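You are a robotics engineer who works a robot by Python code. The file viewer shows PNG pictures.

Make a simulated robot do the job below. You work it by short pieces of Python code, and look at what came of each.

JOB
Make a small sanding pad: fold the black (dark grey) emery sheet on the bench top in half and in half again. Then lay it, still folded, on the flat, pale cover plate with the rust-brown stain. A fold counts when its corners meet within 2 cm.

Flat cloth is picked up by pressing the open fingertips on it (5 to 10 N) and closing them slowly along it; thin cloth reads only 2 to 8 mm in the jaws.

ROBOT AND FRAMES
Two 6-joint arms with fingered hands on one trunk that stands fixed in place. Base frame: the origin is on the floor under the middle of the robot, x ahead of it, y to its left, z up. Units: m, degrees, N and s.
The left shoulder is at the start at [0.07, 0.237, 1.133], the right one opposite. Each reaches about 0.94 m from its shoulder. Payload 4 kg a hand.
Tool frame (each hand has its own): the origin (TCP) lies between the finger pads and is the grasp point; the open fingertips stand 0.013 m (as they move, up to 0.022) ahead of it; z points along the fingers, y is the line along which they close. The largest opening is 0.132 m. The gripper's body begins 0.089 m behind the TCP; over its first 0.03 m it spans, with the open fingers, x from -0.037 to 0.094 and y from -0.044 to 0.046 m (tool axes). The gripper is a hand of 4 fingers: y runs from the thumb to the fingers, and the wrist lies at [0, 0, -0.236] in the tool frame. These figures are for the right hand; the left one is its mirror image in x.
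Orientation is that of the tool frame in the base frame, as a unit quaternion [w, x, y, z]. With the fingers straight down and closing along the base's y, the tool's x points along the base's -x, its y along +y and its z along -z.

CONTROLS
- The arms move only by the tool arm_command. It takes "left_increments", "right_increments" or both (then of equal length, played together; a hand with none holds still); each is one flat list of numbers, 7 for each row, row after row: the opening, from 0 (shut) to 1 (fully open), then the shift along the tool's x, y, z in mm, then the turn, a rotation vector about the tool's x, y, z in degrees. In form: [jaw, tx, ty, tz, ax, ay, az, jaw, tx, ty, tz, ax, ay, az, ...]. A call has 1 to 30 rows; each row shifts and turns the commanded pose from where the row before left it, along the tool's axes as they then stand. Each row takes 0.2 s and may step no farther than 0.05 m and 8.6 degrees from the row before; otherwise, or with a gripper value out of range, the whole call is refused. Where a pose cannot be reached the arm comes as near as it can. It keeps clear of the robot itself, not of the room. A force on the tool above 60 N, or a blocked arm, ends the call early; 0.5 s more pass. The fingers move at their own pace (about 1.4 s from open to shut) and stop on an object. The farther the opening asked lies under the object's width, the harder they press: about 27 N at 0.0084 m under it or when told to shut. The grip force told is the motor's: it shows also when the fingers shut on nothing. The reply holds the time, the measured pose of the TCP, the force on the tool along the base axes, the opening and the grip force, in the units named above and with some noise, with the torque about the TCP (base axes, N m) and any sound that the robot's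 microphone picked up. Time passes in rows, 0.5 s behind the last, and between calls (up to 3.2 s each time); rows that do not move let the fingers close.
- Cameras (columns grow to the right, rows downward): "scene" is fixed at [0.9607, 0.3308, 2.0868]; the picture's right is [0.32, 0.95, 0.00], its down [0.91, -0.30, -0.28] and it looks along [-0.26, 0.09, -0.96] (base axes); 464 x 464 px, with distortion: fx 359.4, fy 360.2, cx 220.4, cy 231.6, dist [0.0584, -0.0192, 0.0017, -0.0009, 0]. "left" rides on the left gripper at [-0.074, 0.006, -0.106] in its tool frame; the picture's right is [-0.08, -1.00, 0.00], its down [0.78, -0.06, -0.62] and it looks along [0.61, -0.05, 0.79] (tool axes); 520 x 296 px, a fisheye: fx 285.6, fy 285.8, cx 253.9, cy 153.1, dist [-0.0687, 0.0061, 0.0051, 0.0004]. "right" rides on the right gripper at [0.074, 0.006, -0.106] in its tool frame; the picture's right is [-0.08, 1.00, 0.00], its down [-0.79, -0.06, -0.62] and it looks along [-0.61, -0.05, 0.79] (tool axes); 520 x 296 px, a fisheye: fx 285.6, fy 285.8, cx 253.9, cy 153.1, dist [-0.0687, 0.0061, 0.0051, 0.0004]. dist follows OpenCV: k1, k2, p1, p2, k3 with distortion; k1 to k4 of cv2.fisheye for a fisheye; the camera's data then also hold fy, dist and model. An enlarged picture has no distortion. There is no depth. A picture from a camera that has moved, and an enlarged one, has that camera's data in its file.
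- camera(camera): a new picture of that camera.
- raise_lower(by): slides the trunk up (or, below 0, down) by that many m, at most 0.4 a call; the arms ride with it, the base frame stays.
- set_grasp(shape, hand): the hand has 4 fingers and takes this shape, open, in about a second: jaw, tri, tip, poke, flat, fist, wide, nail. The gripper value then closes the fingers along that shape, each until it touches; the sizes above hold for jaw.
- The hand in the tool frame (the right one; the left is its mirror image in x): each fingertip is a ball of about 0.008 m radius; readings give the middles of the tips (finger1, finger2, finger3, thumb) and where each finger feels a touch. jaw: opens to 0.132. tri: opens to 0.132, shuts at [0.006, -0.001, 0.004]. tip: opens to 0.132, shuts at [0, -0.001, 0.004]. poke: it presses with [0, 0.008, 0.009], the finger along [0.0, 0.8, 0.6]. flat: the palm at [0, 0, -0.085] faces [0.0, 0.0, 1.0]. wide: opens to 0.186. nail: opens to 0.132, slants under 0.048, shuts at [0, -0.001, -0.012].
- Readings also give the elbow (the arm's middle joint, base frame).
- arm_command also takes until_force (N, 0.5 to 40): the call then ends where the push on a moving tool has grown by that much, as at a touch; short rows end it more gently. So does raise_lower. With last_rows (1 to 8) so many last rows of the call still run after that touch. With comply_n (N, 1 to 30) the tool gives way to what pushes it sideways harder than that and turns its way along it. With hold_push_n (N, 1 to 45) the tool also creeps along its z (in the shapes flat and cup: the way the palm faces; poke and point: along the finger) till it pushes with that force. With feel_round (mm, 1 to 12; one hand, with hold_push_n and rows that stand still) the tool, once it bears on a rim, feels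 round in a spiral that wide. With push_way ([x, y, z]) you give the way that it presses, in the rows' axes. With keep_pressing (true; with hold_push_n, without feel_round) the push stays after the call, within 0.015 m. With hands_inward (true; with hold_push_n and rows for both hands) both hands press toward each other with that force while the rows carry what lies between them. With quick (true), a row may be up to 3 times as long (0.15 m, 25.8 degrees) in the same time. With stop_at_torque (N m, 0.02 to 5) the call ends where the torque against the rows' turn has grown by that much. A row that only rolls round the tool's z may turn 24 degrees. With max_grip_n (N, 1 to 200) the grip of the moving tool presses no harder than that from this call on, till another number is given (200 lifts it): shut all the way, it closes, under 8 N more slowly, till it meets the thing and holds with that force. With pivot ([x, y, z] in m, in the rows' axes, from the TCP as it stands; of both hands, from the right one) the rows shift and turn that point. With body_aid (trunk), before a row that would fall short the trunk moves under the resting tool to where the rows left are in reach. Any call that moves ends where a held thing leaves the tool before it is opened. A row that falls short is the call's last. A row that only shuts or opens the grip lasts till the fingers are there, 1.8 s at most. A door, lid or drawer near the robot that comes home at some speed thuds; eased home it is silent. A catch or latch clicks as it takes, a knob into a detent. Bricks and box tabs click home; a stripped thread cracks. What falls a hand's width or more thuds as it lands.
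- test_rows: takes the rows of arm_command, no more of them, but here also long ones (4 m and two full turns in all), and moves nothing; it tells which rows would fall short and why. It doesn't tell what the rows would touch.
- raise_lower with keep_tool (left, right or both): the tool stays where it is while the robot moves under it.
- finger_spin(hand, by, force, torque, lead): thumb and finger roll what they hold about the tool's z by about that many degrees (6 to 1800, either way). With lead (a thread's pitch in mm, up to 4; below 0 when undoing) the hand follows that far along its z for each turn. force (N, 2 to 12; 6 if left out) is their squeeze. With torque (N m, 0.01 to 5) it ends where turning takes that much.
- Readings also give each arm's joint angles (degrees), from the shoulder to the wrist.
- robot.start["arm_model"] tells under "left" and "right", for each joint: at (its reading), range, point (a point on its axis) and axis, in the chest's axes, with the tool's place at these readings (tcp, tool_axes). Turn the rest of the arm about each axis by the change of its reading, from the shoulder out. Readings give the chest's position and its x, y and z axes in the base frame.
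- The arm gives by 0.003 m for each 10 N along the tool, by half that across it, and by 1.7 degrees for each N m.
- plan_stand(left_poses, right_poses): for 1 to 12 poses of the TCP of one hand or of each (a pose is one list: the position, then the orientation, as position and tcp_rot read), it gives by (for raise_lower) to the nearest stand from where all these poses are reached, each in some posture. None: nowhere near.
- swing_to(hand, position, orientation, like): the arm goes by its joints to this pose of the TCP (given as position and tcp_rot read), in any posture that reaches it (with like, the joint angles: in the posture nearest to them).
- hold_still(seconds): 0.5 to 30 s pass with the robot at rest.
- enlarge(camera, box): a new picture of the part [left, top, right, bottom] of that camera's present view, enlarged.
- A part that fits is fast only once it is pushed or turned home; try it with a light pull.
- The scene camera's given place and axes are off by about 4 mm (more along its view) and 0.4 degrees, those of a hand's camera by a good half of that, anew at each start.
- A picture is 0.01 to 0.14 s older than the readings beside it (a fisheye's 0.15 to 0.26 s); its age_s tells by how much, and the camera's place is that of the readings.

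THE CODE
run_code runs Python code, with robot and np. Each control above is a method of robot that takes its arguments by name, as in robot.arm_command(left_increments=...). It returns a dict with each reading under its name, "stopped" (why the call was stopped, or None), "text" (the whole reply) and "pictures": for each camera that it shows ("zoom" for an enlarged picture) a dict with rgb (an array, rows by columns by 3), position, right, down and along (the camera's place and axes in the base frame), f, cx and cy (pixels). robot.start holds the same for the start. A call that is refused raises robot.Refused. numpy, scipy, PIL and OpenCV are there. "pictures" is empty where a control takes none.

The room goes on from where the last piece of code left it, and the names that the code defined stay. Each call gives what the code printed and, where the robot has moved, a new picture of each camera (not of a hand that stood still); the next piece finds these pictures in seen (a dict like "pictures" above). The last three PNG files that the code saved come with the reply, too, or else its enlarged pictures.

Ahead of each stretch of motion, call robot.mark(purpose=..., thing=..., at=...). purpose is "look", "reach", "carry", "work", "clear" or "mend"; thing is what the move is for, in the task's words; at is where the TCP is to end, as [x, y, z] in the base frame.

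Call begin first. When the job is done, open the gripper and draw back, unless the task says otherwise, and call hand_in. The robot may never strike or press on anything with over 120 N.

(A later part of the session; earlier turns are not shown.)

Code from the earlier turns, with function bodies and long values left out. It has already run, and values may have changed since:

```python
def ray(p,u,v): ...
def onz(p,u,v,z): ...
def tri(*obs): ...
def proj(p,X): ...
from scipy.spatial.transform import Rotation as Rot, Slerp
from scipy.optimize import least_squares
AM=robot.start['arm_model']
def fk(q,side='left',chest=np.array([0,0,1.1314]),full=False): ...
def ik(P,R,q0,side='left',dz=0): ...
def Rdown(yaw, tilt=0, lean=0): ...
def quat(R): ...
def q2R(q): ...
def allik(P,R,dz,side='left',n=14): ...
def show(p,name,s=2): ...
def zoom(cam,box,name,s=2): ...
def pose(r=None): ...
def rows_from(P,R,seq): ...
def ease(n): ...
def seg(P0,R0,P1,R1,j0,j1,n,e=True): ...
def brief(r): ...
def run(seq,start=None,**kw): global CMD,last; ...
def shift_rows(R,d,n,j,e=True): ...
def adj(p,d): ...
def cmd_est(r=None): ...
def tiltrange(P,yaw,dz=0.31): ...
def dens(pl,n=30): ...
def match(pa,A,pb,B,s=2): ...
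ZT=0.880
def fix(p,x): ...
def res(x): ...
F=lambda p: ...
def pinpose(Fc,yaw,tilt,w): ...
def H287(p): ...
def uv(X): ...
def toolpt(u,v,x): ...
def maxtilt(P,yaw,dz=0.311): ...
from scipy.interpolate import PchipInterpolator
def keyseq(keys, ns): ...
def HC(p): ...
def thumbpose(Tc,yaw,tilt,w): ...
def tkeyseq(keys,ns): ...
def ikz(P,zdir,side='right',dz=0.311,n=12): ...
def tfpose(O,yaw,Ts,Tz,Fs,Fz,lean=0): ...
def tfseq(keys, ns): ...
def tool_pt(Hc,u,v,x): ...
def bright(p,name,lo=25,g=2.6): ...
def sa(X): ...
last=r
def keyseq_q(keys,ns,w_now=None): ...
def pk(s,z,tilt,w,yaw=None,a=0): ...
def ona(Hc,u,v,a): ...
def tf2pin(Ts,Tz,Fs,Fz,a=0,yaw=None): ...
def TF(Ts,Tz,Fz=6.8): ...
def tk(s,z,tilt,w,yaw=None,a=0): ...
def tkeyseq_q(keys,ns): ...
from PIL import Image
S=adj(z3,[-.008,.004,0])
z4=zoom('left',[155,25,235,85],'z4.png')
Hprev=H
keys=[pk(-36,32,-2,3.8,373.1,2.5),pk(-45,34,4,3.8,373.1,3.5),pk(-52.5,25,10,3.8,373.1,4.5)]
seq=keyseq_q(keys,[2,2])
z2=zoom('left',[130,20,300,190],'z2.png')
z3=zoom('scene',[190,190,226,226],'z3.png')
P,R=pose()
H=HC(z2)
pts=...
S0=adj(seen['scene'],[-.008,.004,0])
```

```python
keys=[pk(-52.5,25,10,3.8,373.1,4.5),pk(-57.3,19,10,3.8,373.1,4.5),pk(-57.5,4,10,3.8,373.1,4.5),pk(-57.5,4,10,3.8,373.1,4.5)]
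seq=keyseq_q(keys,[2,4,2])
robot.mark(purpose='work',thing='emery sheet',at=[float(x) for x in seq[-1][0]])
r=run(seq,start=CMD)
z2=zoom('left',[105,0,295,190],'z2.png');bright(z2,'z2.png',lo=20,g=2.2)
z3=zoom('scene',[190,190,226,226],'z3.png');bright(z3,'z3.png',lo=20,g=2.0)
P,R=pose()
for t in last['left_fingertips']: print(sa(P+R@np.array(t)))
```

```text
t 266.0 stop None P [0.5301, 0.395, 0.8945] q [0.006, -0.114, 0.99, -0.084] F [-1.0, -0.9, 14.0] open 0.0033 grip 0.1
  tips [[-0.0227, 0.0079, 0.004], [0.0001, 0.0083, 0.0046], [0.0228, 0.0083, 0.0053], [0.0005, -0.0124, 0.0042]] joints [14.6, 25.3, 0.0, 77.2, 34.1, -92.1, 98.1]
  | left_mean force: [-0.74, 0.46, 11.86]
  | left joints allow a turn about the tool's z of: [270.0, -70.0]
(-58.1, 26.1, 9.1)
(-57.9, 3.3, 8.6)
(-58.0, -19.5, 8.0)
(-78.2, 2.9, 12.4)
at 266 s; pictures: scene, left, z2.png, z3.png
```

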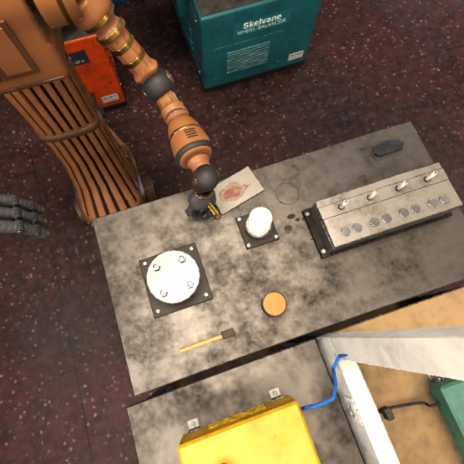

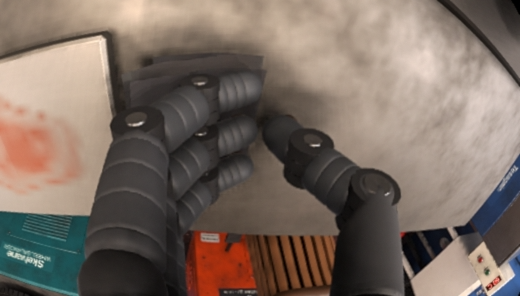

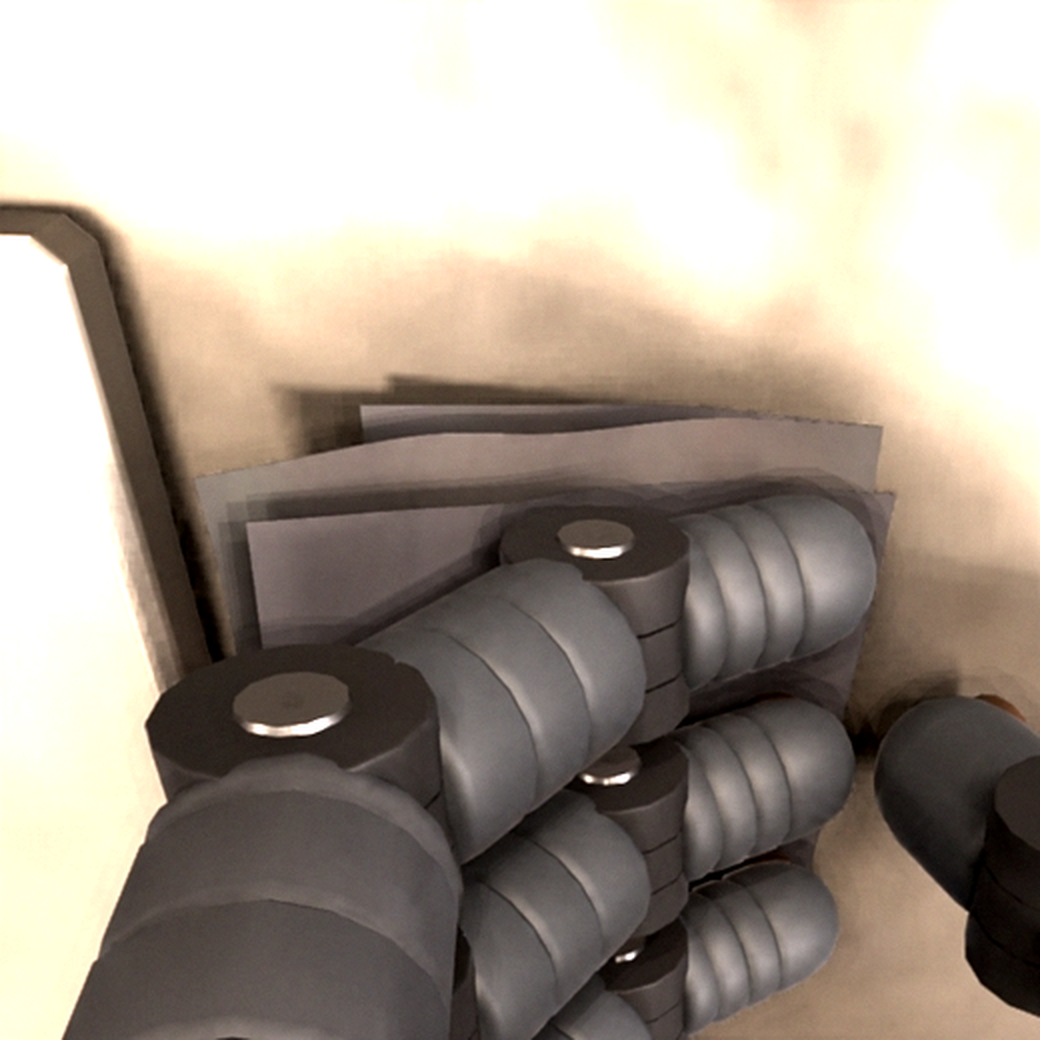

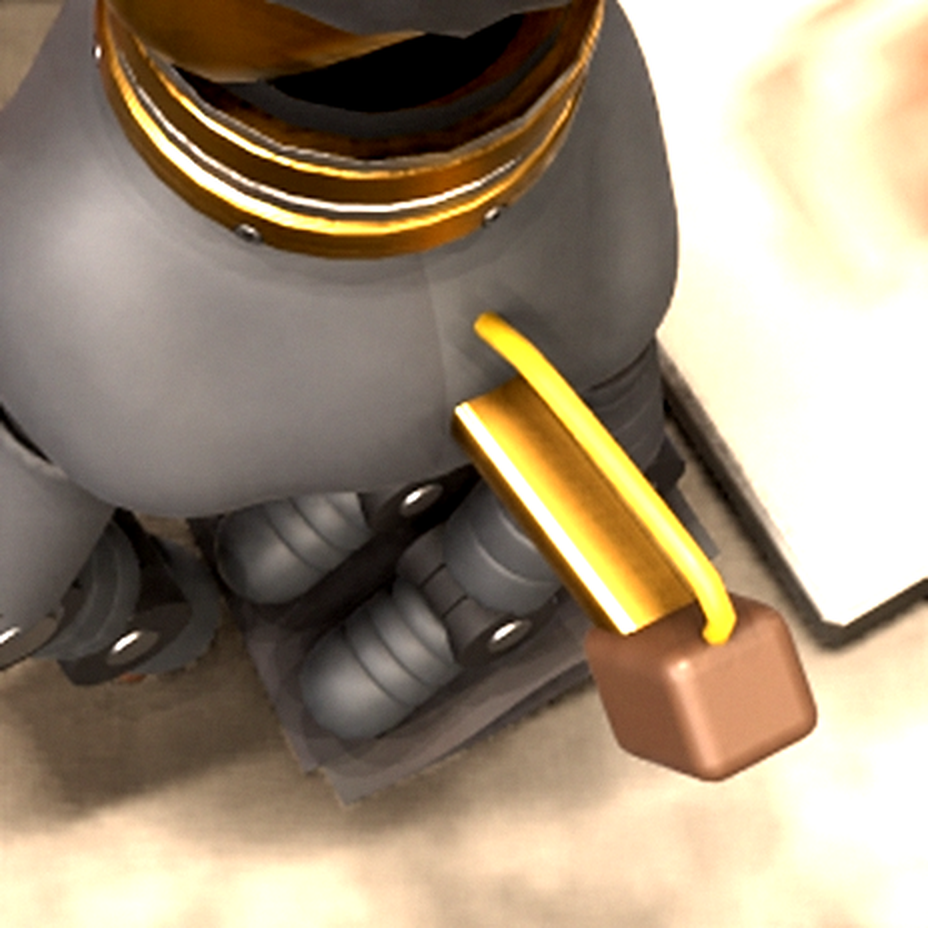

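```python
H=HC(z2);S=adj(z3,[-.008,.004,0])
for n,h in [('base inner',(360,406)),('bi shadow',(388,375)),('flap inner',(195,477)),('fi shadow',(273,386)),('flap outer',(247,522)),('spine inner',(882,427)),('spine outer',(895,493)),('spine mid',(843,715)),('spine low',(812,865)),('plate C top',(68,265)),('plate C bottom',(100,242))]:
    print(n,[sa(onz(H,h[0]/2,h[1]/2,ZT+z/1000)) for z in (0,3,6,9,12)])
for n,h in [('flap inner',(718,555)),('spine inner',(347,805)),('spine outer',(305,772))]:
    print(n,[sa(onz(S,h[0]/2,h[1]/2,ZT+z/1000)) for z in (2,8)])
hp=seen['left'];Hh=HC(hp)
print('bench edge',[onz(Hh,u,v,ZT).round(4).tolist() for u,v in [(250,234),(320,236),(400,234),(460,228)]])
z4=zoom('left',[0,150,520,296],'z4.png')
```

```text
base inner [(-16.3, 36.3, 0.0), (-16.9, 37.3, 3.0), (-17.4, 38.3, 6.0), (-17.9, 39.3, 9.0), (-18.5, 40.3, 12.0)]
bi shadow [(-19.2, 39.1, 0.0), (-19.6, 40.0, 3.0), (-20.1, 41.0, 6.0), (-20.6, 41.9, 9.0), (-21.0, 42.9, 12.0)]
flap inner [(-0.8, 29.4, 0.0), (-1.7, 30.6, 3.0), (-2.7, 31.8, 6.0), (-3.6, 33.0, 9.0), (-4.5, 34.2, 12.0)]
fi shadow [(-9.2, 37.9, 0.0), (-9.9, 38.8, 3.0), (-10.6, 39.8, 6.0), (-11.4, 40.8, 9.0), (-12.1, 41.8, 12.0)]
flap outer [(-4.4, 25.1, 0.0), (-5.2, 26.4, 3.0), (-6.1, 27.7, 6.0), (-6.9, 29.0, 9.0), (-7.7, 30.3, 12.0)]
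spine inner [(-65.2, 35.2, 0.0), (-64.5, 36.3, 3.0), (-63.8, 37.3, 6.0), (-63.0, 38.4, 9.0), (-62.3, 39.4, 12.0)]
spine outer [(-67.2, 28.5, 0.0), (-66.5, 29.7, 3.0), (-65.7, 30.9, 6.0), (-64.9, 32.2, 9.0), (-64.2, 33.4, 12.0)]
spine mid [(-64.0, 2.0, 0.0), (-63.3, 3.9, 3.0), (-62.6, 5.7, 6.0), (-61.9, 7.6, 9.0), (-61.2, 9.5, 12.0)]
spine low [(-61.8, -20.2, 0.0), (-61.2, -17.7, 3.0), (-60.5, -15.3, 6.0), (-59.9, -12.8, 9.0), (-59.3, -10.4, 12.0)]
plate C top [(4.8, 47.3, 0.0), (3.7, 48.0, 3.0), (2.6, 48.8, 6.0), (1.6, 49.5, 9.0), (0.5, 50.2, 12.0)]
plate C bottom [(1.9, 49.1, 0.0), (0.9, 49.8, 3.0), (-0.1, 50.5, 6.0), (-1.1, 51.2, 9.0), (-2.1, 51.9, 12.0)]
flap inner [(-5.4, 35.6, 2.0), (-6.5, 37.4, 8.0)]
spine inner [(-67.4, 39.9, 2.0), (-68.2, 41.7, 8.0)]
spine outer [(-69.9, 32.8, 2.0), (-70.6, 34.7, 8.0)]
bench edge [[0.4344, 0.3698, 0.88], [0.4331, 0.3083, 0.88], [0.4295, 0.2011, 0.88], [0.426, 0.0456, 0.88]]
at 266 s; pictures: z4.png
```

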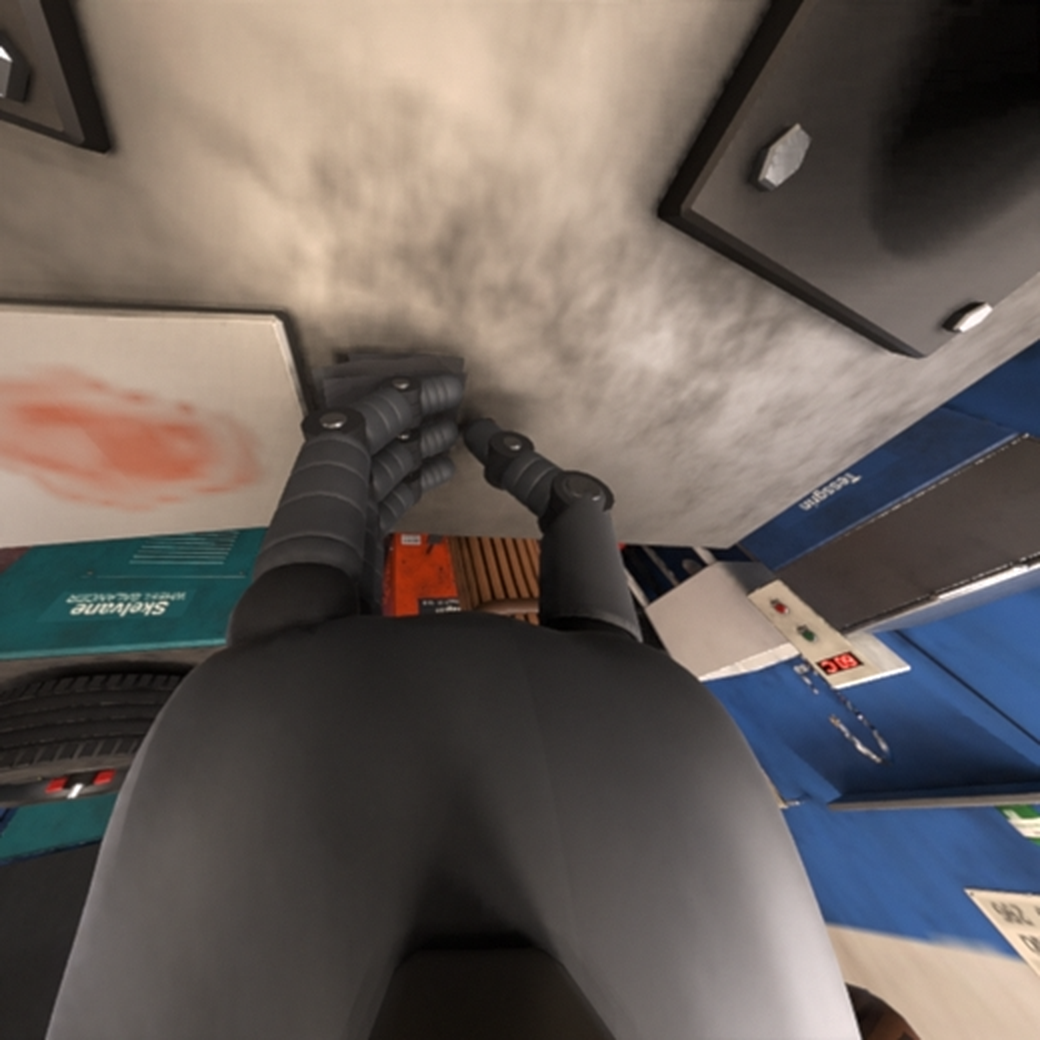

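```python
print('f1',sa(onz(H,805/2,577/2,ZT+0.009)),'f2',sa(onz(H,787/2,768/2,ZT+0.009)),'f3',sa(onz(H,777/2,920/2,ZT+0.009)))
q=last['left_joint angles'];dz=last['chest position'][2]-1.1314 if 'chest position' in last else 0.313
print(dz,[k for k in last.keys()])
for name,P_,yaw,t in [('grip',[0.418,0.385,0.883],270,-75),('grip80',[0.418,0.385,0.883],270,-82),('lay',[0.418,0.585,0.893],270,-78),('lay283',[0.418,0.585,0.893],283,-78),('lay283b',[0.422,0.56,0.893],283,-70),('drag',[0.45,0.56,0.86],283,-45),('mid',[0.42,0.385,0.93],315,-35)]:
    qq,e=ik(np.array(P_),Rdown(yaw,t),[13,30,0,70,0,-30,0],dz=dz)
    Pq,Rq,pts=fk(qq,chest=np.array([0,0,1.1314+dz]),full=True)
    print(name,qq,e,'elbow',pts[3].round(2),'wrist',pts[5].round(2))
print([AM['left']['range']])
```

```text
f1 (-56.8, 23.6, 9.0) f2 (-56.2, 1.0, 9.0) f3 (-56.2, -21.1, 9.0)
0.3125 ['stopped', 'text', 'time_s', 'left_position', 'left_tcp_rot', 'left_contact_force', 'left_mean force', 'left_ft_torque', 'left_opening', 'left_gripper_force', 'left_shape', 'left_fingertips', 'left_joint angles', 'left_elbow', 'right_position', 'right_tcp_rot', 'right_contact_force', 'right_mean force', 'right_ft_torque', 'right_opening', 'right_gripper_force', 'right_shape', 'right_fingertips', 'right_joint angles', 'right_elbow', "left joints allow a turn about the tool's z of", 'trunk travel left (down, up)', 'chest position', 'chest axes', 'pictures']
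grip [-33.1  22.7   0.   91.   24.   17.1  -1.3] 0.0 elbow [-0.08  0.37  1.15] wrist [0.19 0.38 0.94]
grip80 [-30.7  20.5   0.   84.4  16.8  28.    4.2] 0.0 elbow [-0.07  0.36  1.14] wrist [0.18 0.38 0.92]
lay [-26.6  41.3   0.   65.6  16.2  36.5  27.2] 0.0 elbow [-0.02  0.47  1.19] wrist [0.19 0.59 0.94]
lay283 [-29.1  38.    0.   74.3  45.9  28.9  -0.4] 0.0 elbow [-0.04  0.46  1.18] wrist [0.19 0.53 0.94]
lay283b [-32.7  40.2   0.   84.4  68.8  18.4 -21.9] 0.0 elbow [-0.05  0.47  1.2 ] wrist [0.21 0.51 0.97]
drag [-24.5  44.6   0.   87.1  23.4 -20.4  28.6] 0.0 elbow [-0.01  0.49  1.2 ] wrist [0.29 0.52 1.03]
mid [-19.5  13.5   0.  118.4 -14.6 -76.3  52.8] 0.0 elbow [-0.02  0.32  1.11] wrist [0.32 0.29 1.12]
[[[-66.0, 170.0], [-23.0, 147.0], [0.0, 0.0], [2.0, 144.0], [-164.0, 164.0], [-115.0, 115.0], [-172.0, 172.0]]]
at 266 s; pictures: none, as the robot has not moved
```

```python
k0=pk(-57.5,4,10,3.8,373.1,4.5)
k1=pk(-57.5,10,10,3.8,373.1,4.5)
k2=[0.447,0.366,ZT+0.0102,364,10,0.0038]
seq=keyseq_q([k0,k1,k2],[2,11])
robot.mark(purpose='carry',thing='folded emery sheet',at=[float(x) for x in seq[-1][0]])
r=run(seq,start=CMD)
z2=zoom('left',[120,20,320,220],'z2.png');bright(z2,'z2.png',lo=15,g=2.0)
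z3=zoom('scene',[170,175,220,225],'z3.png');bright(z3,'z3.png',lo=15,g=1.8)
P,R=pose()
for t in last['left_fingertips']: print((P+R@np.array(t)).round(4))
```

```text
t 269.3 stop None P [0.4446, 0.3583, 0.8969] q [0.001, -0.038, 0.995, -0.089] F [0.9, 0.0, 2.8] open 0.0035 grip 0.1
  tips [[-0.0237, 0.0101, 0.0047], [-0.0003, 0.0099, 0.0053], [0.0234, 0.0106, 0.0058], [0.0005, -0.0124, 0.0042]] joints [-0.1, 27.4, 0.0, 96.1, 37.7, -94.3, 97.9]
  | left joints allow a turn about the tool's z of: [270.0, -70.0]
[0.4675 0.3692 0.8904]
[0.4442 0.3671 0.8899]
[0.4205 0.3659 0.8894]
[0.4451 0.3454 0.895 ]
at 269 s; pictures: scene, left, z2.png, z3.png
```

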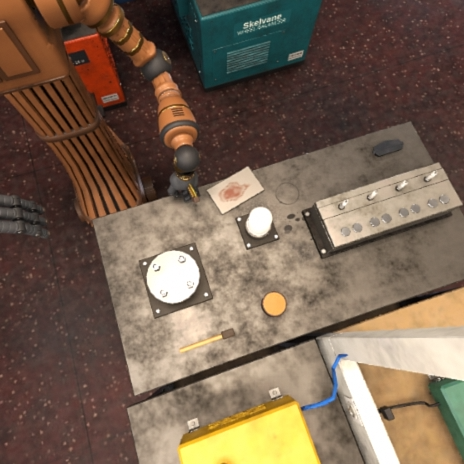

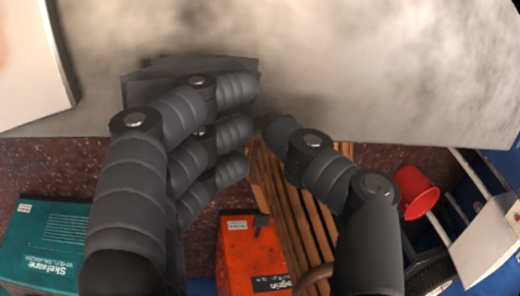

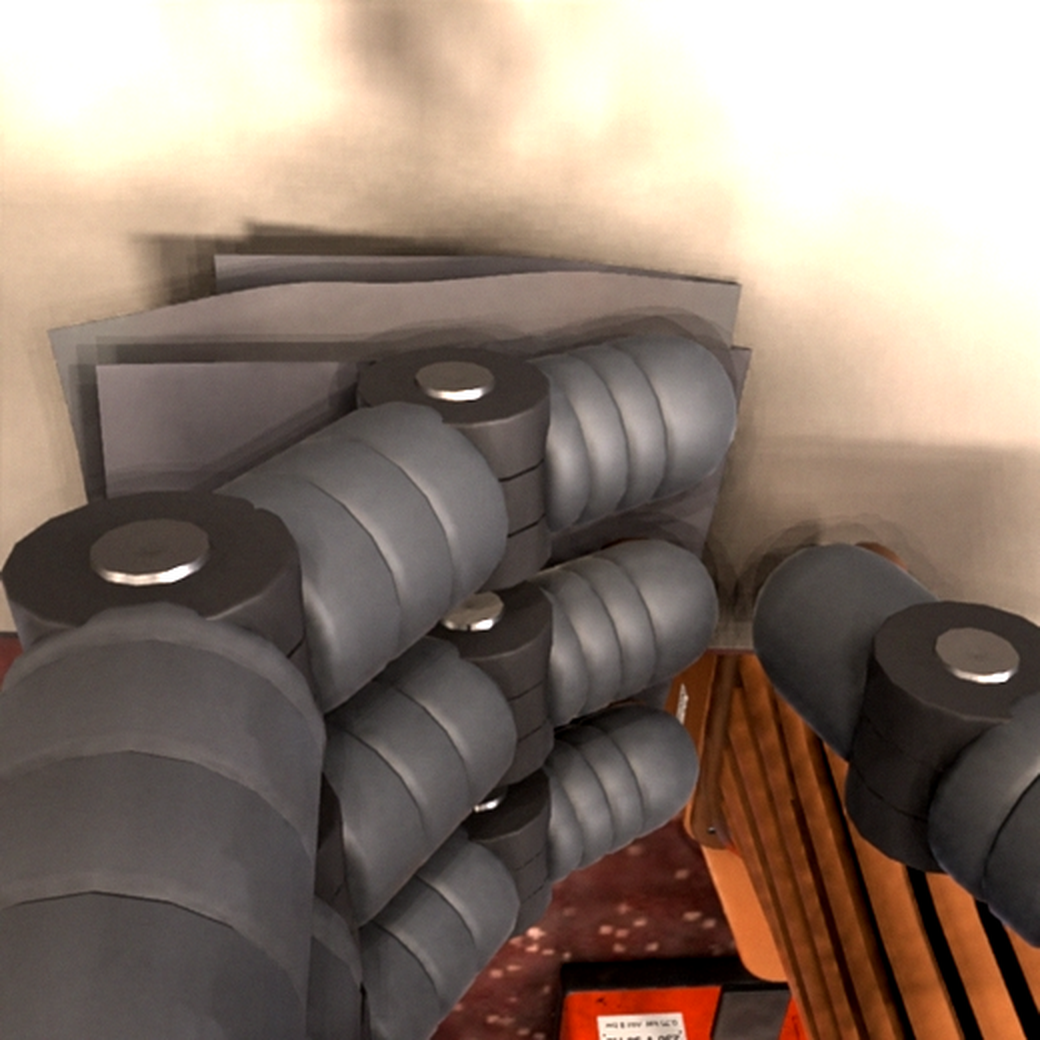

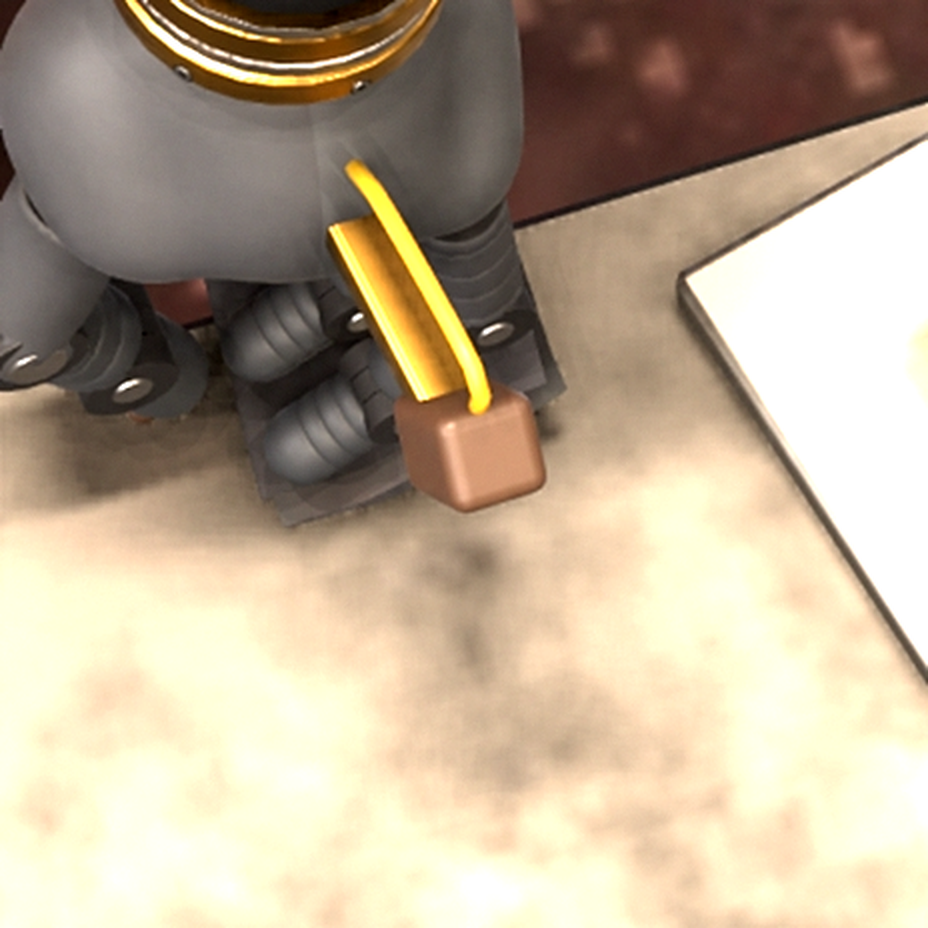

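```python
H=HC(z2);S=adj(z3,[-.008,.004,0])
for n,h,z in [('base inner',(215,255),4),('bi shadow',(246,222),0),('flap inner',(48,331),11),('fi shadow',(135,234),0),('flap outer',(97,365),14),('spine inner',(742,284),1.5),('spine outer',(752,349),2),('spine low',(668,700),3),('edge',(735,650),0),('edge2',(8,632),0)]:
    print(n,onz(H,h[0]/2,h[1]/2,ZT+z/1000).round(4))
for n,h,z in [('flap inner',(567,388),11),('spine inner',(285,527),1.5),('spine outer',(263,497),2),('edge',(520,228),0),('edge',(180,328),0),('edge',(900,109),0),('B',(685,275),9)]:
    print(n,onz(S,h[0]/2,h[1]/2,ZT+z/1000).round(4))
```

```text
base inner [0.4749 0.4096 0.884 ]
bi shadow [0.4766 0.4073 0.88  ]
flap inner [0.4697 0.4222 0.891 ]
fi shadow [0.4747 0.4168 0.88  ]
flap outer [0.4684 0.4181 0.894 ]
spine inner [0.4757 0.3616 0.8815]
spine outer [0.4695 0.3595 0.882 ]
spine low [0.4254 0.3625 0.883 ]
edge [0.4309 0.3545 0.88  ]
edge2 [0.4311 0.4345 0.88  ]
flap inner [0.4756 0.4199 0.891 ]
spine inner [0.4819 0.3605 0.8815]
spine outer [0.4749 0.3583 0.882 ]
edge [0.4364 0.4221 0.88  ]
edge [0.4355 0.3532 0.88  ]
edge [0.436  0.5003 0.88  ]
B [0.4597 0.4487 0.889 ]
at 269 s; pictures: none, as the robot has not moved
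```

```python
CH=np.array([0,0,1.1314+dz])
def jpath(wps,ns,q0):
    # wps: list of (P,R,w); joint-space spline through their IK solutions, given back as tool poses
    Q=[];q=np.array(q0,float)
    for P_,R_,w,*seed in wps:
        q,e=ik_f(P_,R_,seed[0] if seed else q);Q.append(q)
        if e>1e-3: print('ik err',e)
    t=np.r_[0,np.cumsum(ns)];Q=np.array(Q);W=np.array([w[2] for w in wps])
    f=PchipInterpolator(np.r_[-1,t,t[-1]+1],np.vstack([Q[0],Q,Q[-1]]),axis=0)
    g=PchipInterpolator(np.r_[-1,t,t[-1]+1],np.r_[W[0],W,W[-1]])
    out=[];qs=[];w=W[0]
    for i in range(1,t[-1]+1):
        q=f(i);P_,R_=fk(q,chest=CH);c=float(g(i))
        wk=W[np.searchsorted(t,i)]
        if abs(c-wk)<0.0032:c=wk
        if abs(c-w)>=0.0031:w=c
        out.append((P_,R_,w/0.132));qs.append(q)
    return out,np.array(qs)
def ik_f(P,R,q0):
    m=AM['left'];idx=[0,1,3,4,5,6]
    lo=np.array([m['range'][i][0] for i in idx]);hi=np.array([m['range'][i][1] for i in idx])
    def f(x):
        q=np.zeros(7);q[idx]=x;p,r=fk(q,'left',CH)
        return np.r_[(p-np.array(P))*5,Rot.from_matrix(r@R.T).as_rotvec()]
    s=least_squares(f,np.clip(np.array(q0,float)[idx],lo+.1,hi-.1),bounds=(lo,hi),xtol=1e-12,ftol=1e-12,gtol=1e-12)
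    q=np.zeros(7);q[idx]=s.x
    return q,float(np.linalg.norm(s.fun))
def show_path(seq,qs,start):
    Pp,Rp=start
    for (P_,R_,j),q in zip(seq,qs):
        w=j*0.132;T=P_+R_@np.array([0,-0.010-w/2,0.004]);Fs=[P_+R_@np.array([x,0.008+w/2,0.005]) for x in (-0.023,0,0.023)]
        F=min(Fs,key=lambda f:f[2])
        print(q.round(0)[[0,1,3,4,5,6]],'P',P_.round(3),'T',T.round(3),'Flow',F.round(3),'w',round(w*1000),'step',round(np.linalg.norm(P_-Pp)*1000),round(np.degrees(Rot.from_matrix(R_@Rp.T).magnitude()),1))
        Pp,Rp=P_,R_
P0,R0=CMD
wps=[(P0,R0,0.0038),(P0+[0,0,0.028],Rdown(362,8),0.0038),([0.415,0.375,0.945],Rdown(305,-12),0.016),([0.378,0.387,0.925],Rdown(270,-50),0.04),([0.380,0.387,0.888],Rdown(270,-78),0.04,[-35,22,0,90,22,20,0])]
seq,qs=jpath(wps,[3,9,8,6],last['left_joint angles'])
show_path(seq,qs,CMD)
print(robot.test_rows(left_increments=rows_from(P0,R0,seq))['text'])
```

```text
[  0.  27.  97.  37. -95.  98.] P [0.447 0.357 0.902] T [0.447 0.345 0.9  ] Flow [0.469 0.368 0.896] w 4 step 6 0.6
[  1.  28.  98.  37. -98.  98.] P [0.446 0.358 0.914] T [0.446 0.346 0.912] Flow [0.468 0.368 0.907] w 4 step 12 1.2
[  1.  28. 100.  36. -99.  98.] P [0.448 0.357 0.925] T [0.448 0.345 0.923] Flow [0.424 0.365 0.919] w 4 step 11 1.3
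[  1.  28. 102.  36. -99.  96.] P [0.451 0.355 0.933] T [0.451 0.343 0.93 ] Flow [0.428 0.365 0.926] w 4 step 9 3.1
[ -0.  28. 104.  35. -99.  92.] P [0.453 0.354 0.94 ] T [0.452 0.342 0.937] Flow [0.431 0.366 0.933] w 4 step 8 6.0
[ -1.  28. 107.  33. -98.  85.] P [0.452 0.354 0.946] T [0.45  0.342 0.943] Flow [0.433 0.368 0.939] w 4 step 6 8.1
[ -2.  28. 109.  31. -98.  77.] P [0.45  0.354 0.951] T [0.445 0.341 0.948] Flow [0.434 0.373 0.944] w 7 step 5 9.4
[ -4.  28. 111.  29. -97.  68.] P [0.447 0.355 0.955] T [0.44  0.344 0.95 ] Flow [0.434 0.377 0.948] w 7 step 5 9.7
[ -5.  28. 113.  27. -97.  60.] P [0.441 0.358 0.956] T [0.432 0.346 0.951] Flow [0.433 0.383 0.95 ] w 10 step 6 9.1
[ -7.  28. 115.  24. -96.  53.] P [0.434 0.362 0.956] T [0.424 0.352 0.949] Flow [0.429 0.388 0.951] w 10 step 8 7.7
[ -9.  28. 116.  22. -95.  48.] P [0.425 0.367 0.952] T [0.412 0.357 0.945] Flow [0.425 0.396 0.949] w 16 step 11 5.6
[-11.  28. 117.  20. -94.  46.] P [0.415 0.375 0.945] T [0.401 0.365 0.937] Flow [0.415 0.403 0.943] w 16 step 15 3.0
[-14.  29. 117.  17. -92.  46.] P [0.403 0.389 0.934] T [0.389 0.379 0.925] Flow [0.43  0.379 0.932] w 16 step 21 3.0
[-19.  30. 117.  13. -86.  47.] P [0.391 0.408 0.92 ] T [0.375 0.399 0.91 ] Flow [0.42 0.4  0.92] w 22 step 27 4.8
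[-24.  32. 117.   8. -77.  47.] P [0.38  0.428 0.909] T [0.363 0.419 0.897] Flow [0.41  0.419 0.911] w 26 step 25 6.5
[-30.  35. 117.   4. -67.  47.] P [0.372 0.442 0.903] T [0.353 0.435 0.887] Flow [0.402 0.431 0.907] w 30 step 17 7.8
[-35.  37. 117.  -1. -56.  47.] P [0.367 0.444 0.901] T [0.348 0.44  0.882] Flow [0.397 0.43  0.908] w 34 step 5 8.9
[-40.  39. 117.  -4. -44.  48.] P [0.366 0.434 0.904] T [0.345 0.431 0.881] Flow [0.395 0.415 0.915] w 40 step 11 9.4
[-43.  41. 117.  -7. -34.  48.] P [0.368 0.413 0.911] T [0.35  0.412 0.887] Flow [0.394 0.391 0.926] w 40 step 22 9.3
[-45.  41. 118.  -8. -24.  48.] P [0.378 0.387 0.925] T [0.362 0.387 0.899] Flow [0.4   0.41  0.943] w 40 step 31 8.7
[-44.  40. 116.  -5. -15.  44.] P [0.388 0.365 0.932] T [0.374 0.365 0.905] Flow [0.41  0.388 0.951] w 40 step 25 7.8
[-43.  36. 111.   1.  -4.  35.] P [0.392 0.355 0.926] T [0.38  0.354 0.898] Flow [0.413 0.377 0.946] w 40 step 12 6.7
[-41.  32. 104.   8.   7.  23.] P [0.393 0.357 0.916] T [0.384 0.356 0.887] Flow [0.412 0.379 0.938] w 40 step 10 6.4
[-40.  28.  98.  16.  16.  12.] P [0.39  0.368 0.905] T [0.385 0.367 0.875] Flow [0.405 0.391 0.929] w 40 step 17 6.8
[-38.  24.  93.  22.  22.   3.] P [0.384 0.381 0.893] T [0.381 0.381 0.863] Flow [0.396 0.404 0.919] w 40 step 18 6.0
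[-38.  23.  91.  24.  25.  -1.] P [0.38  0.387 0.888] T [0.378 0.387 0.858] Flow [0.391 0.41  0.914] w 40 step 9 2.6
left hand would fall short: row 23, 24, 25, 26 (row 23: the arm can't take that pose from this posture; short by 0.008 m and 5.0 degrees; another posture of the arm reaches the last pose; with body_aid the robot looks for a place from which the rows are in reach)
left fingertips at the last pose, as now bent (base frame): [[0.384, 0.364, 0.896], [0.384, 0.387, 0.896], [0.385, 0.41, 0.896], [0.379, 0.387, 0.875]]
at 269 s; pictures: scene
```

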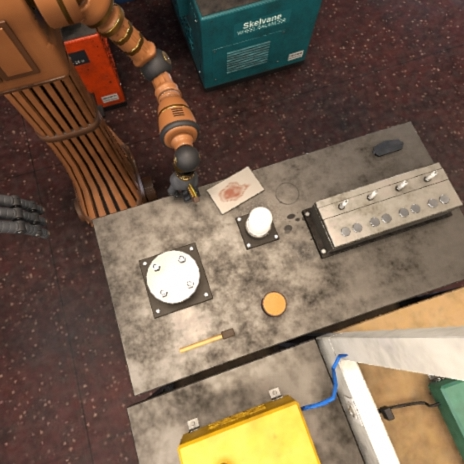

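```python
def tseq(keys,ns,w_now=None):
    # keys: TCP x,y,z,yaw,tilt,w
    t=np.r_[0,np.cumsum(ns)];K=np.array(keys,float)
    f=PchipInterpolator(np.r_[-1,t,t[-1]+1],np.vstack([K[0],K,K[-1]]),axis=0)
    A=f(np.arange(1,t[-1]+1));w=K[0,5] if w_now is None else w_now;out=[]
    for i,k in enumerate(A):
        j=np.searchsorted(t,i+1);wk=K[j,5];cand=k[5]
        if abs(cand-wk)<0.0032: cand=wk
        if abs(cand-w)>=0.0031: w=cand
        out.append((k[:3].copy(),Rdown(k[3],k[4]),w/0.132))
    return out
def iks(seq,q0):
    qs=[];q=np.array(q0,float)
    for P_,R_,j in seq:
        q,e=ik_f(P_,R_,q);qs.append(q)
    return np.array(qs)
# where is the wrist straight, for a TCP in front of the overhang?
def straight(P_):
    def f(x):
        q=np.array([x[0],x[1],0,x[2],x[3],0,0]);p,r=fk(q,chest=CH);return np.r_[(p-np.array(P_))*5,r[2,0]]
    s=least_squares(f,[-40,25,105,20]);x=s.x
    p,r=fk(np.array([x[0],x[1],0,x[2],x[3],0,0]),chest=CH)
    return x.round(1),'yaw',round(270+np.degrees(np.arctan2(r[1,2],r[0,2])),1),'tilt',round(-np.degrees(np.arccos(-r[2,2])),1)
for P_ in ([0.38,0.387,0.91],[0.38,0.387,0.89],[0.41,0.387,0.89],[0.41,0.56,0.91],[0.41,0.585,0.90],[0.38,0.56,0.90]): print(P_,straight(P_))
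```

```text
[0.38, 0.387, 0.91] (array([-44.1,  41.8, 106.4,  34. ]), 'yaw', np.float64(257.3), 'tilt', np.float64(-58.9))
[0.38, 0.387, 0.89] (array([-41.8,  36.1, 103.4,  30.7]), 'yaw', np.float64(260.9), 'tilt', np.float64(-59.4))
[0.41, 0.387, 0.89] (array([-36.9,  32.2, 100.7,  28.8]), 'yaw', np.float64(263.6), 'tilt', np.float64(-62.3))
[0.41, 0.56, 0.91] (array([-41.9,  62.2,  92.4,  60.4]), 'yaw', np.float64(267.2), 'tilt', np.float64(-49.3))
[0.41, 0.585, 0.9] (array([-39.4,  59.5,  88.6,  60.6]), 'yaw', np.float64(271.6), 'tilt', np.float64(-49.9))
[0.38, 0.56, 0.9] (array([-47.2,  66.2,  93.6,  62.8]), 'yaw', np.float64(265.3), 'tilt', np.float64(-44.4))
at 269 s; pictures: none, as the robot has not moved
```

```python
P0,R0=CMD
def mk(yc):
    keys=[[*P0,364,10,0.0038],[P0[0],P0[1],P0[2]+0.028,362,9,0.0038],[0.412,0.375,0.940,305,-12,0.014],[0.388,0.387,0.915,yc,-42,0.036],[0.385,0.387,0.895,yc,-66,0.04],[0.388,0.387,0.887,263,-78,0.04]]
    return tseq(keys,[3,9,9,4,3])
for yc in (259,260,261,262):
    seq=mk(yc);qs=iks(seq,last['left_joint angles'])
    print(yc,qs[-11:,4].round(0),qs[-11:,5].round(0))
    print('   ',robot.test_rows(left_increments=rows_from(P0,R0,seq))['text'].split('\n')[0])
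seq=mk(260);qs=iks(seq,last['left_joint angles']);show_path(seq,qs,CMD)
```

```text
259 [ 26.  27.  26.  24.  21.  18. -14.   4.   7.   9.  10.] [-51. -42. -34. -27. -19.  -9.   2.  10.  18.  24.  27.]
    every row is in reach
260 [25. 26. 25. 23. 18. 14. 20.  9.  9.  9. 10.] [-52. -43. -35. -27. -19.  -9.   1.   9.  17.  24.  27.]
    every row is in reach
261 [  25.   25.   24.   21.   16.    9.  -89. -144. -147. -150. -151.] [-52. -44. -35. -28. -20. -10.  -1.  -6. -11. -16. -19.]
    left hand would fall short: row 25, 26, 27 (row 25: the arm can't take that pose from this posture; short by 0.004 m and 5.0 degrees; another posture of the arm reaches the last pose; with body_aid the robot looks for a place from which the rows are in reach)
262 [  24.   24.   23.   20.   14.    6.  -63. -144. -147. -150. -151.] [-53. -44. -36. -29. -21. -11.  -2.  -7. -12. -17. -19.]
    left hand would fall short: row 25, 26, 27 (row 25: the arm can't take that pose from this posture; short by 0.004 m and 5.0 degrees; another posture of the arm reaches the last pose; with body_aid the robot looks for a place from which the rows are in reach)
[  0.  27.  97.  37. -95.  98.] P [0.448 0.357 0.903] T [0.448 0.345 0.901] Flow [0.47  0.368 0.897] w 4 step 7 0.3
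[  0.  28.  99.  38. -97.  98.] P [0.448 0.357 0.916] T [0.448 0.345 0.914] Flow [0.47  0.367 0.91 ] w 4 step 13 0.8
[  1.  28. 100.  38. -98.  98.] P [0.448 0.357 0.925] T [0.448 0.345 0.923] Flow [0.47  0.367 0.918] w 4 step 9 1.1
[  1.  28. 101.  37. -99.  96.] P [0.447 0.358 0.928] T [0.447 0.345 0.926] Flow [0.47  0.367 0.922] w 4 step 3 2.4
[   1.   28.  101.   35. -101.   92.] P [0.444 0.359 0.931] T [0.443 0.347 0.928] Flow [0.468 0.366 0.925] w 4 step 4 4.5
[   1.   27.  103.   33. -102.   86.] P [0.441 0.361 0.933] T [0.438 0.349 0.93 ] Flow [0.465 0.366 0.927] w 4 step 5 6.2
[  -0.   26.  104.   30. -103.   79.] P [0.436 0.363 0.935] T [0.432 0.352 0.932] Flow [0.461 0.365 0.93 ] w 4 step 6 7.5
[  -2.   26.  107.   26. -103.   72.] P [0.431 0.366 0.937] T [0.425 0.353 0.933] Flow [0.457 0.367 0.932] w 8 step 6 8.3
[  -4.   26.  109.   24. -102.   64.] P [0.425 0.368 0.938] T [0.418 0.357 0.933] Flow [0.451 0.366 0.934] w 8 step 6 8.6
[  -6.   26.  112.   21. -100.   57.] P [0.42  0.371 0.939] T [0.409 0.358 0.933] Flow [0.448 0.367 0.936] w 14 step 6 8.5
[ -9.  27. 114.  20. -97.  51.] P [0.416 0.373 0.94 ] T [0.404 0.362 0.933] Flow [0.443 0.366 0.937] w 14 step 5 7.9
[-12.  28. 117.  19. -94.  46.] P [0.412 0.375 0.94 ] T [0.399 0.366 0.933] Flow [0.438 0.365 0.938] w 14 step 4 6.9
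[-15.  30. 118.  19. -89.  42.] P [0.409 0.377 0.94 ] T [0.395 0.369 0.931] Flow [0.434 0.364 0.938] w 14 step 4 6.6
[-18.  32. 120.  20. -84.  38.] P [0.405 0.378 0.938] T [0.39  0.372 0.929] Flow [0.431 0.364 0.939] w 18 step 4 7.1
[-22.  35. 121.  21. -77.  34.] P [0.402 0.38  0.936] T [0.386 0.376 0.926] Flow [0.426 0.363 0.937] w 18 step 4 7.3
[-26.  38. 121.  23. -69.  30.] P [0.399 0.382 0.933] T [0.381 0.379 0.921] Flow [0.423 0.363 0.937] w 24 step 5 7.2
[-29.  42. 121.  24. -61.  27.] P [0.396 0.384 0.93 ] T [0.378 0.383 0.917] Flow [0.417 0.362 0.934] w 24 step 5 6.9
[-33.  45. 120.  25. -52.  24.] P [0.394 0.385 0.926] T [0.374 0.386 0.911] Flow [0.415 0.361 0.934] w 30 step 5 6.3
[-36.  48. 119.  26. -43.  22.] P [0.391 0.386 0.923] T [0.373 0.388 0.906] Flow [0.41  0.361 0.931] w 30 step 5 5.6
[-39.  48. 117.  25. -35.  20.] P [0.389 0.387 0.919] T [0.37  0.39  0.898] Flow [0.409 0.36  0.931] w 36 step 4 4.8
[-41.  48. 115.  23. -27.  20.] P [0.388 0.387 0.915] T [0.37  0.39  0.893] Flow [0.406 0.36  0.929] w 36 step 4 4.4
[-42.  45. 113.  18. -19.  21.] P [0.387 0.387 0.91 ] T [0.37  0.39  0.886] Flow [0.405 0.36  0.928] w 40 step 5 5.4
[-42.  41. 109.  14.  -9.  22.] P [0.386 0.387 0.905] T [0.372 0.39  0.878] Flow [0.402 0.361 0.925] w 40 step 6 6.5
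[-42.  37. 104.  20.   1.  12.] P [0.385 0.387 0.899] T [0.374 0.389 0.871] Flow [0.399 0.361 0.921] w 40 step 6 6.6
[-41.  34.  99.   9.   9.  20.] P [0.385 0.387 0.895] T [0.377 0.388 0.866] Flow [0.397 0.362 0.919] w 40 step 4 5.6
[-39.  31.  95.   9.  17.  18.] P [0.386 0.387 0.891] T [0.38  0.388 0.862] Flow [0.396 0.362 0.916] w 40 step 4 5.3
[-37.  28.  90.   9.  24.  15.] P [0.387 0.387 0.888] T [0.384 0.387 0.858] Flow [0.396 0.363 0.914] w 40 step 3 4.9
[-36.  27.  88.  10.  27.  14.] P [0.388 0.387 0.887] T [0.386 0.387 0.857] Flow [0.396 0.363 0.913] w 40 step 2 2.2
at 269 s; pictures: scene
```

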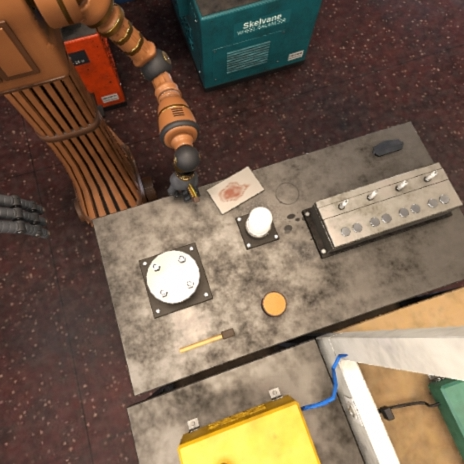

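```python
P0,R0=CMD
keys=[[*P0,364,10,0.0038],[P0[0],P0[1],P0[2]+0.028,362,9,0.0038],[0.412,0.375,0.940,305,-12,0.014],[0.388,0.387,0.915,259.3,-42,0.036],[0.385,0.387,0.895,259.3,-66,0.04],[0.388,0.387,0.887,263,-78,0.04]]
seq=tseq(keys,[3,10,8,4,3])
qs=iks(seq,last['left_joint angles']);print(qs[-11:,4].round(0),qs[-11:,5].round(0))
t=robot.test_rows(left_increments=rows_from(P0,R0,seq))['text'].split('\n')[0];print(t)
if t.startswith('every'):
    robot.mark(purpose='reach',thing='folded emery sheet',at=[0.419,0.387,0.884])
    r=run(seq,start=CMD)
    z2=zoom('left',[150,0,370,200],'z2.png');bright(z2,'z2.png',lo=10,g=1.8)
    z3=zoom('scene',[170,175,220,225],'z3.png');bright(z3,'z3.png',lo=15,g=1.8)
    P,R=pose()
    for t in last['left_fingertips']: print((P+R@np.array(t)).round(4))
```

```text
[25. 26. 26. 24. 20. 17. -7.  6.  7.  9. 10.] [-55. -45. -35. -27. -19.  -9.   1.  10.  17.  24.  27.]
every row is in reach
t 275.2 stop None P [0.3846, 0.3859, 0.8848] q [0.471, 0.584, 0.516, 0.413] F [0.1, 0.5, -0.3] open 0.0381 grip 0.1
  tips [[-0.0223, 0.0279, 0.0045], [0.0002, 0.0282, 0.0052], [0.0225, 0.028, 0.0055], [0.0001, -0.0287, 0.0047]] joints [-36.9, 26.8, 0.0, 88.7, 9.8, 26.5, 14.2]
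  | left joints allow a turn about the tool's z of: [180.0, -160.0]
[0.3921 0.3626 0.9112]
[0.3957 0.3848 0.9112]
[0.3987 0.4069 0.9109]
[0.383  0.3861 0.8558]
at 275 s; pictures: scene, left, z2.png, z3.png
```

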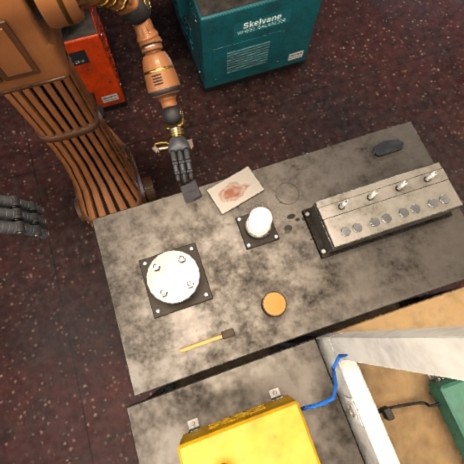

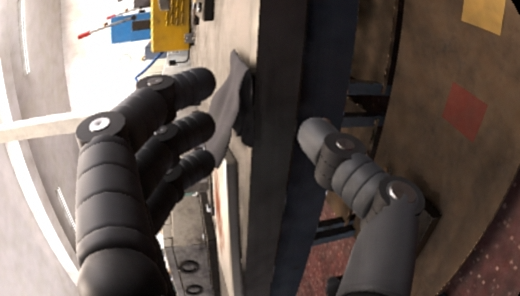

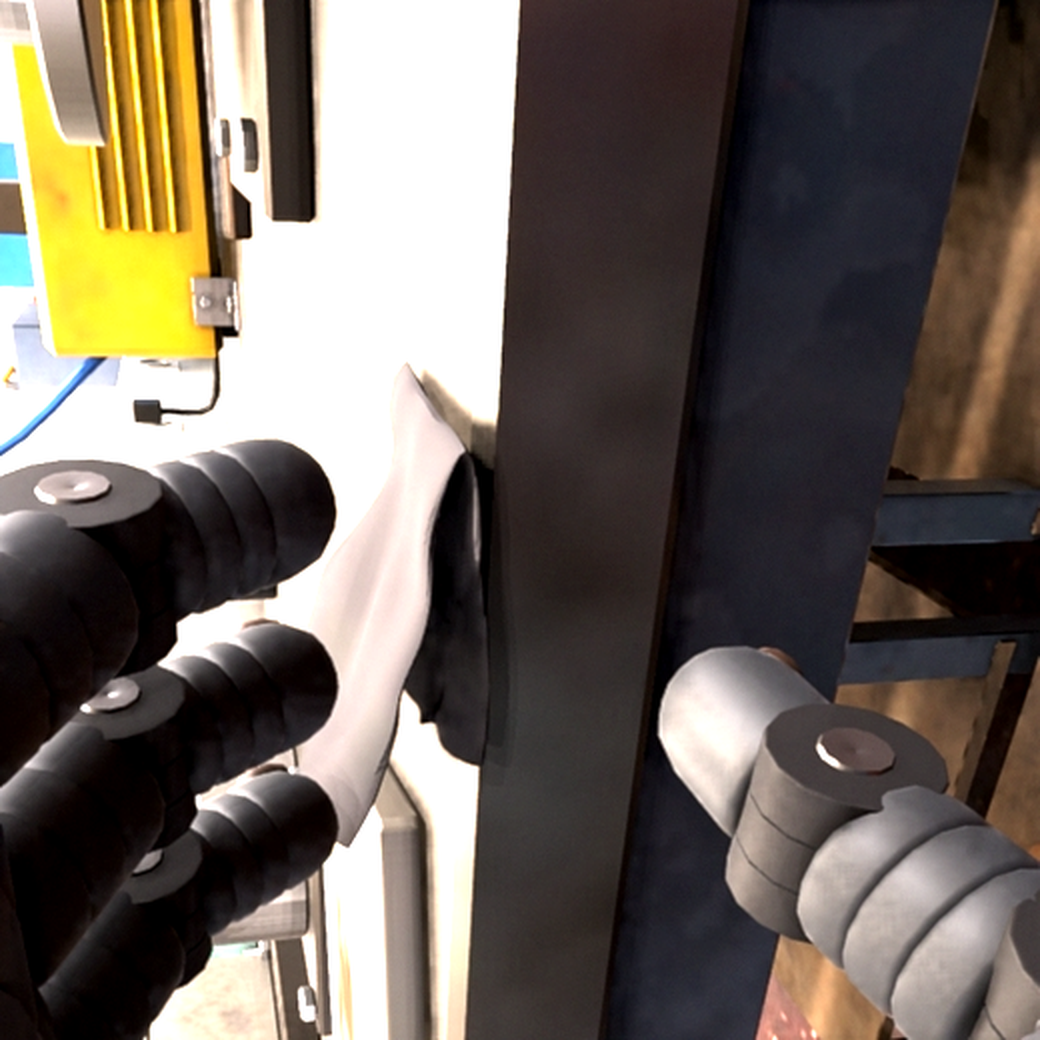

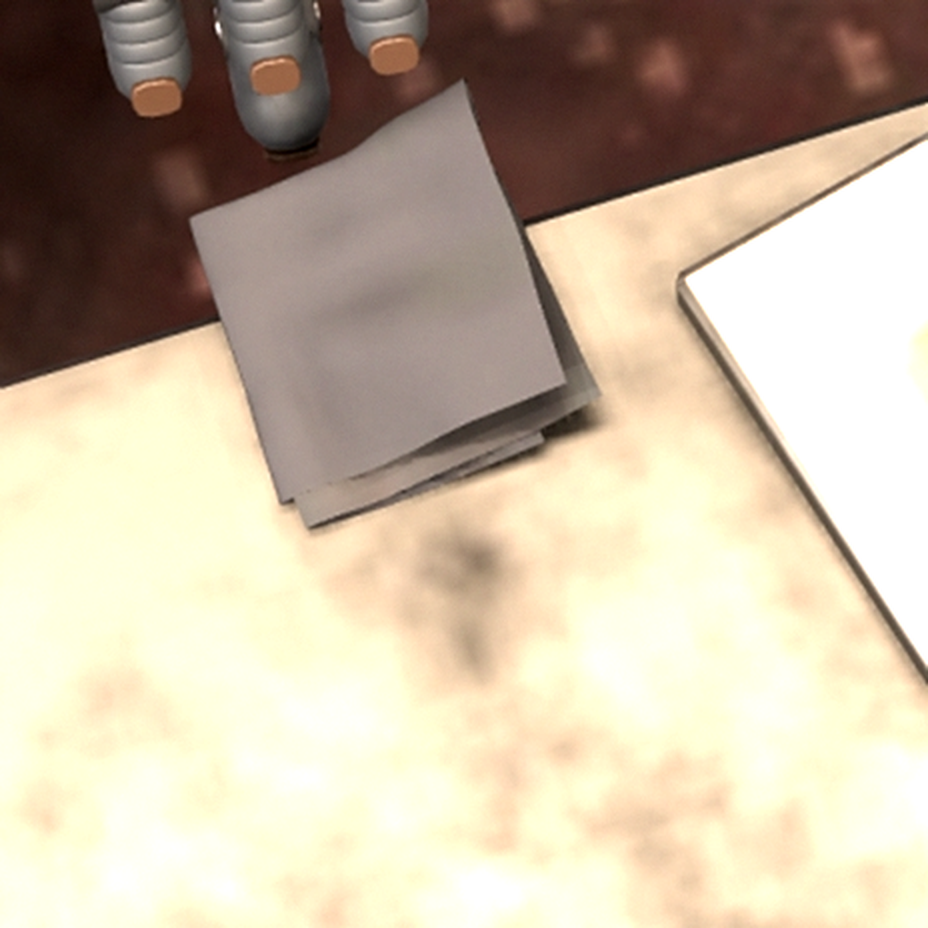

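```python
z2=zoom('left',[185,45,295,175],'z2.png');bright(z2,'z2.png',lo=5,g=1.4)
a=z2['rgb'].astype(float);g=np.clip((a/255)**0.45*330-60,0,255).astype(np.uint8);Image.fromarray(g).resize((1040,1040),Image.LANCZOS).save('z2g.png')
z3=zoom('scene',[177,177,205,205],'z3.png');bright(z3,'z3.png',lo=15,g=1.8)
```

```text
at 275 s; pictures: z2.png, z2g.png, z3.png
```

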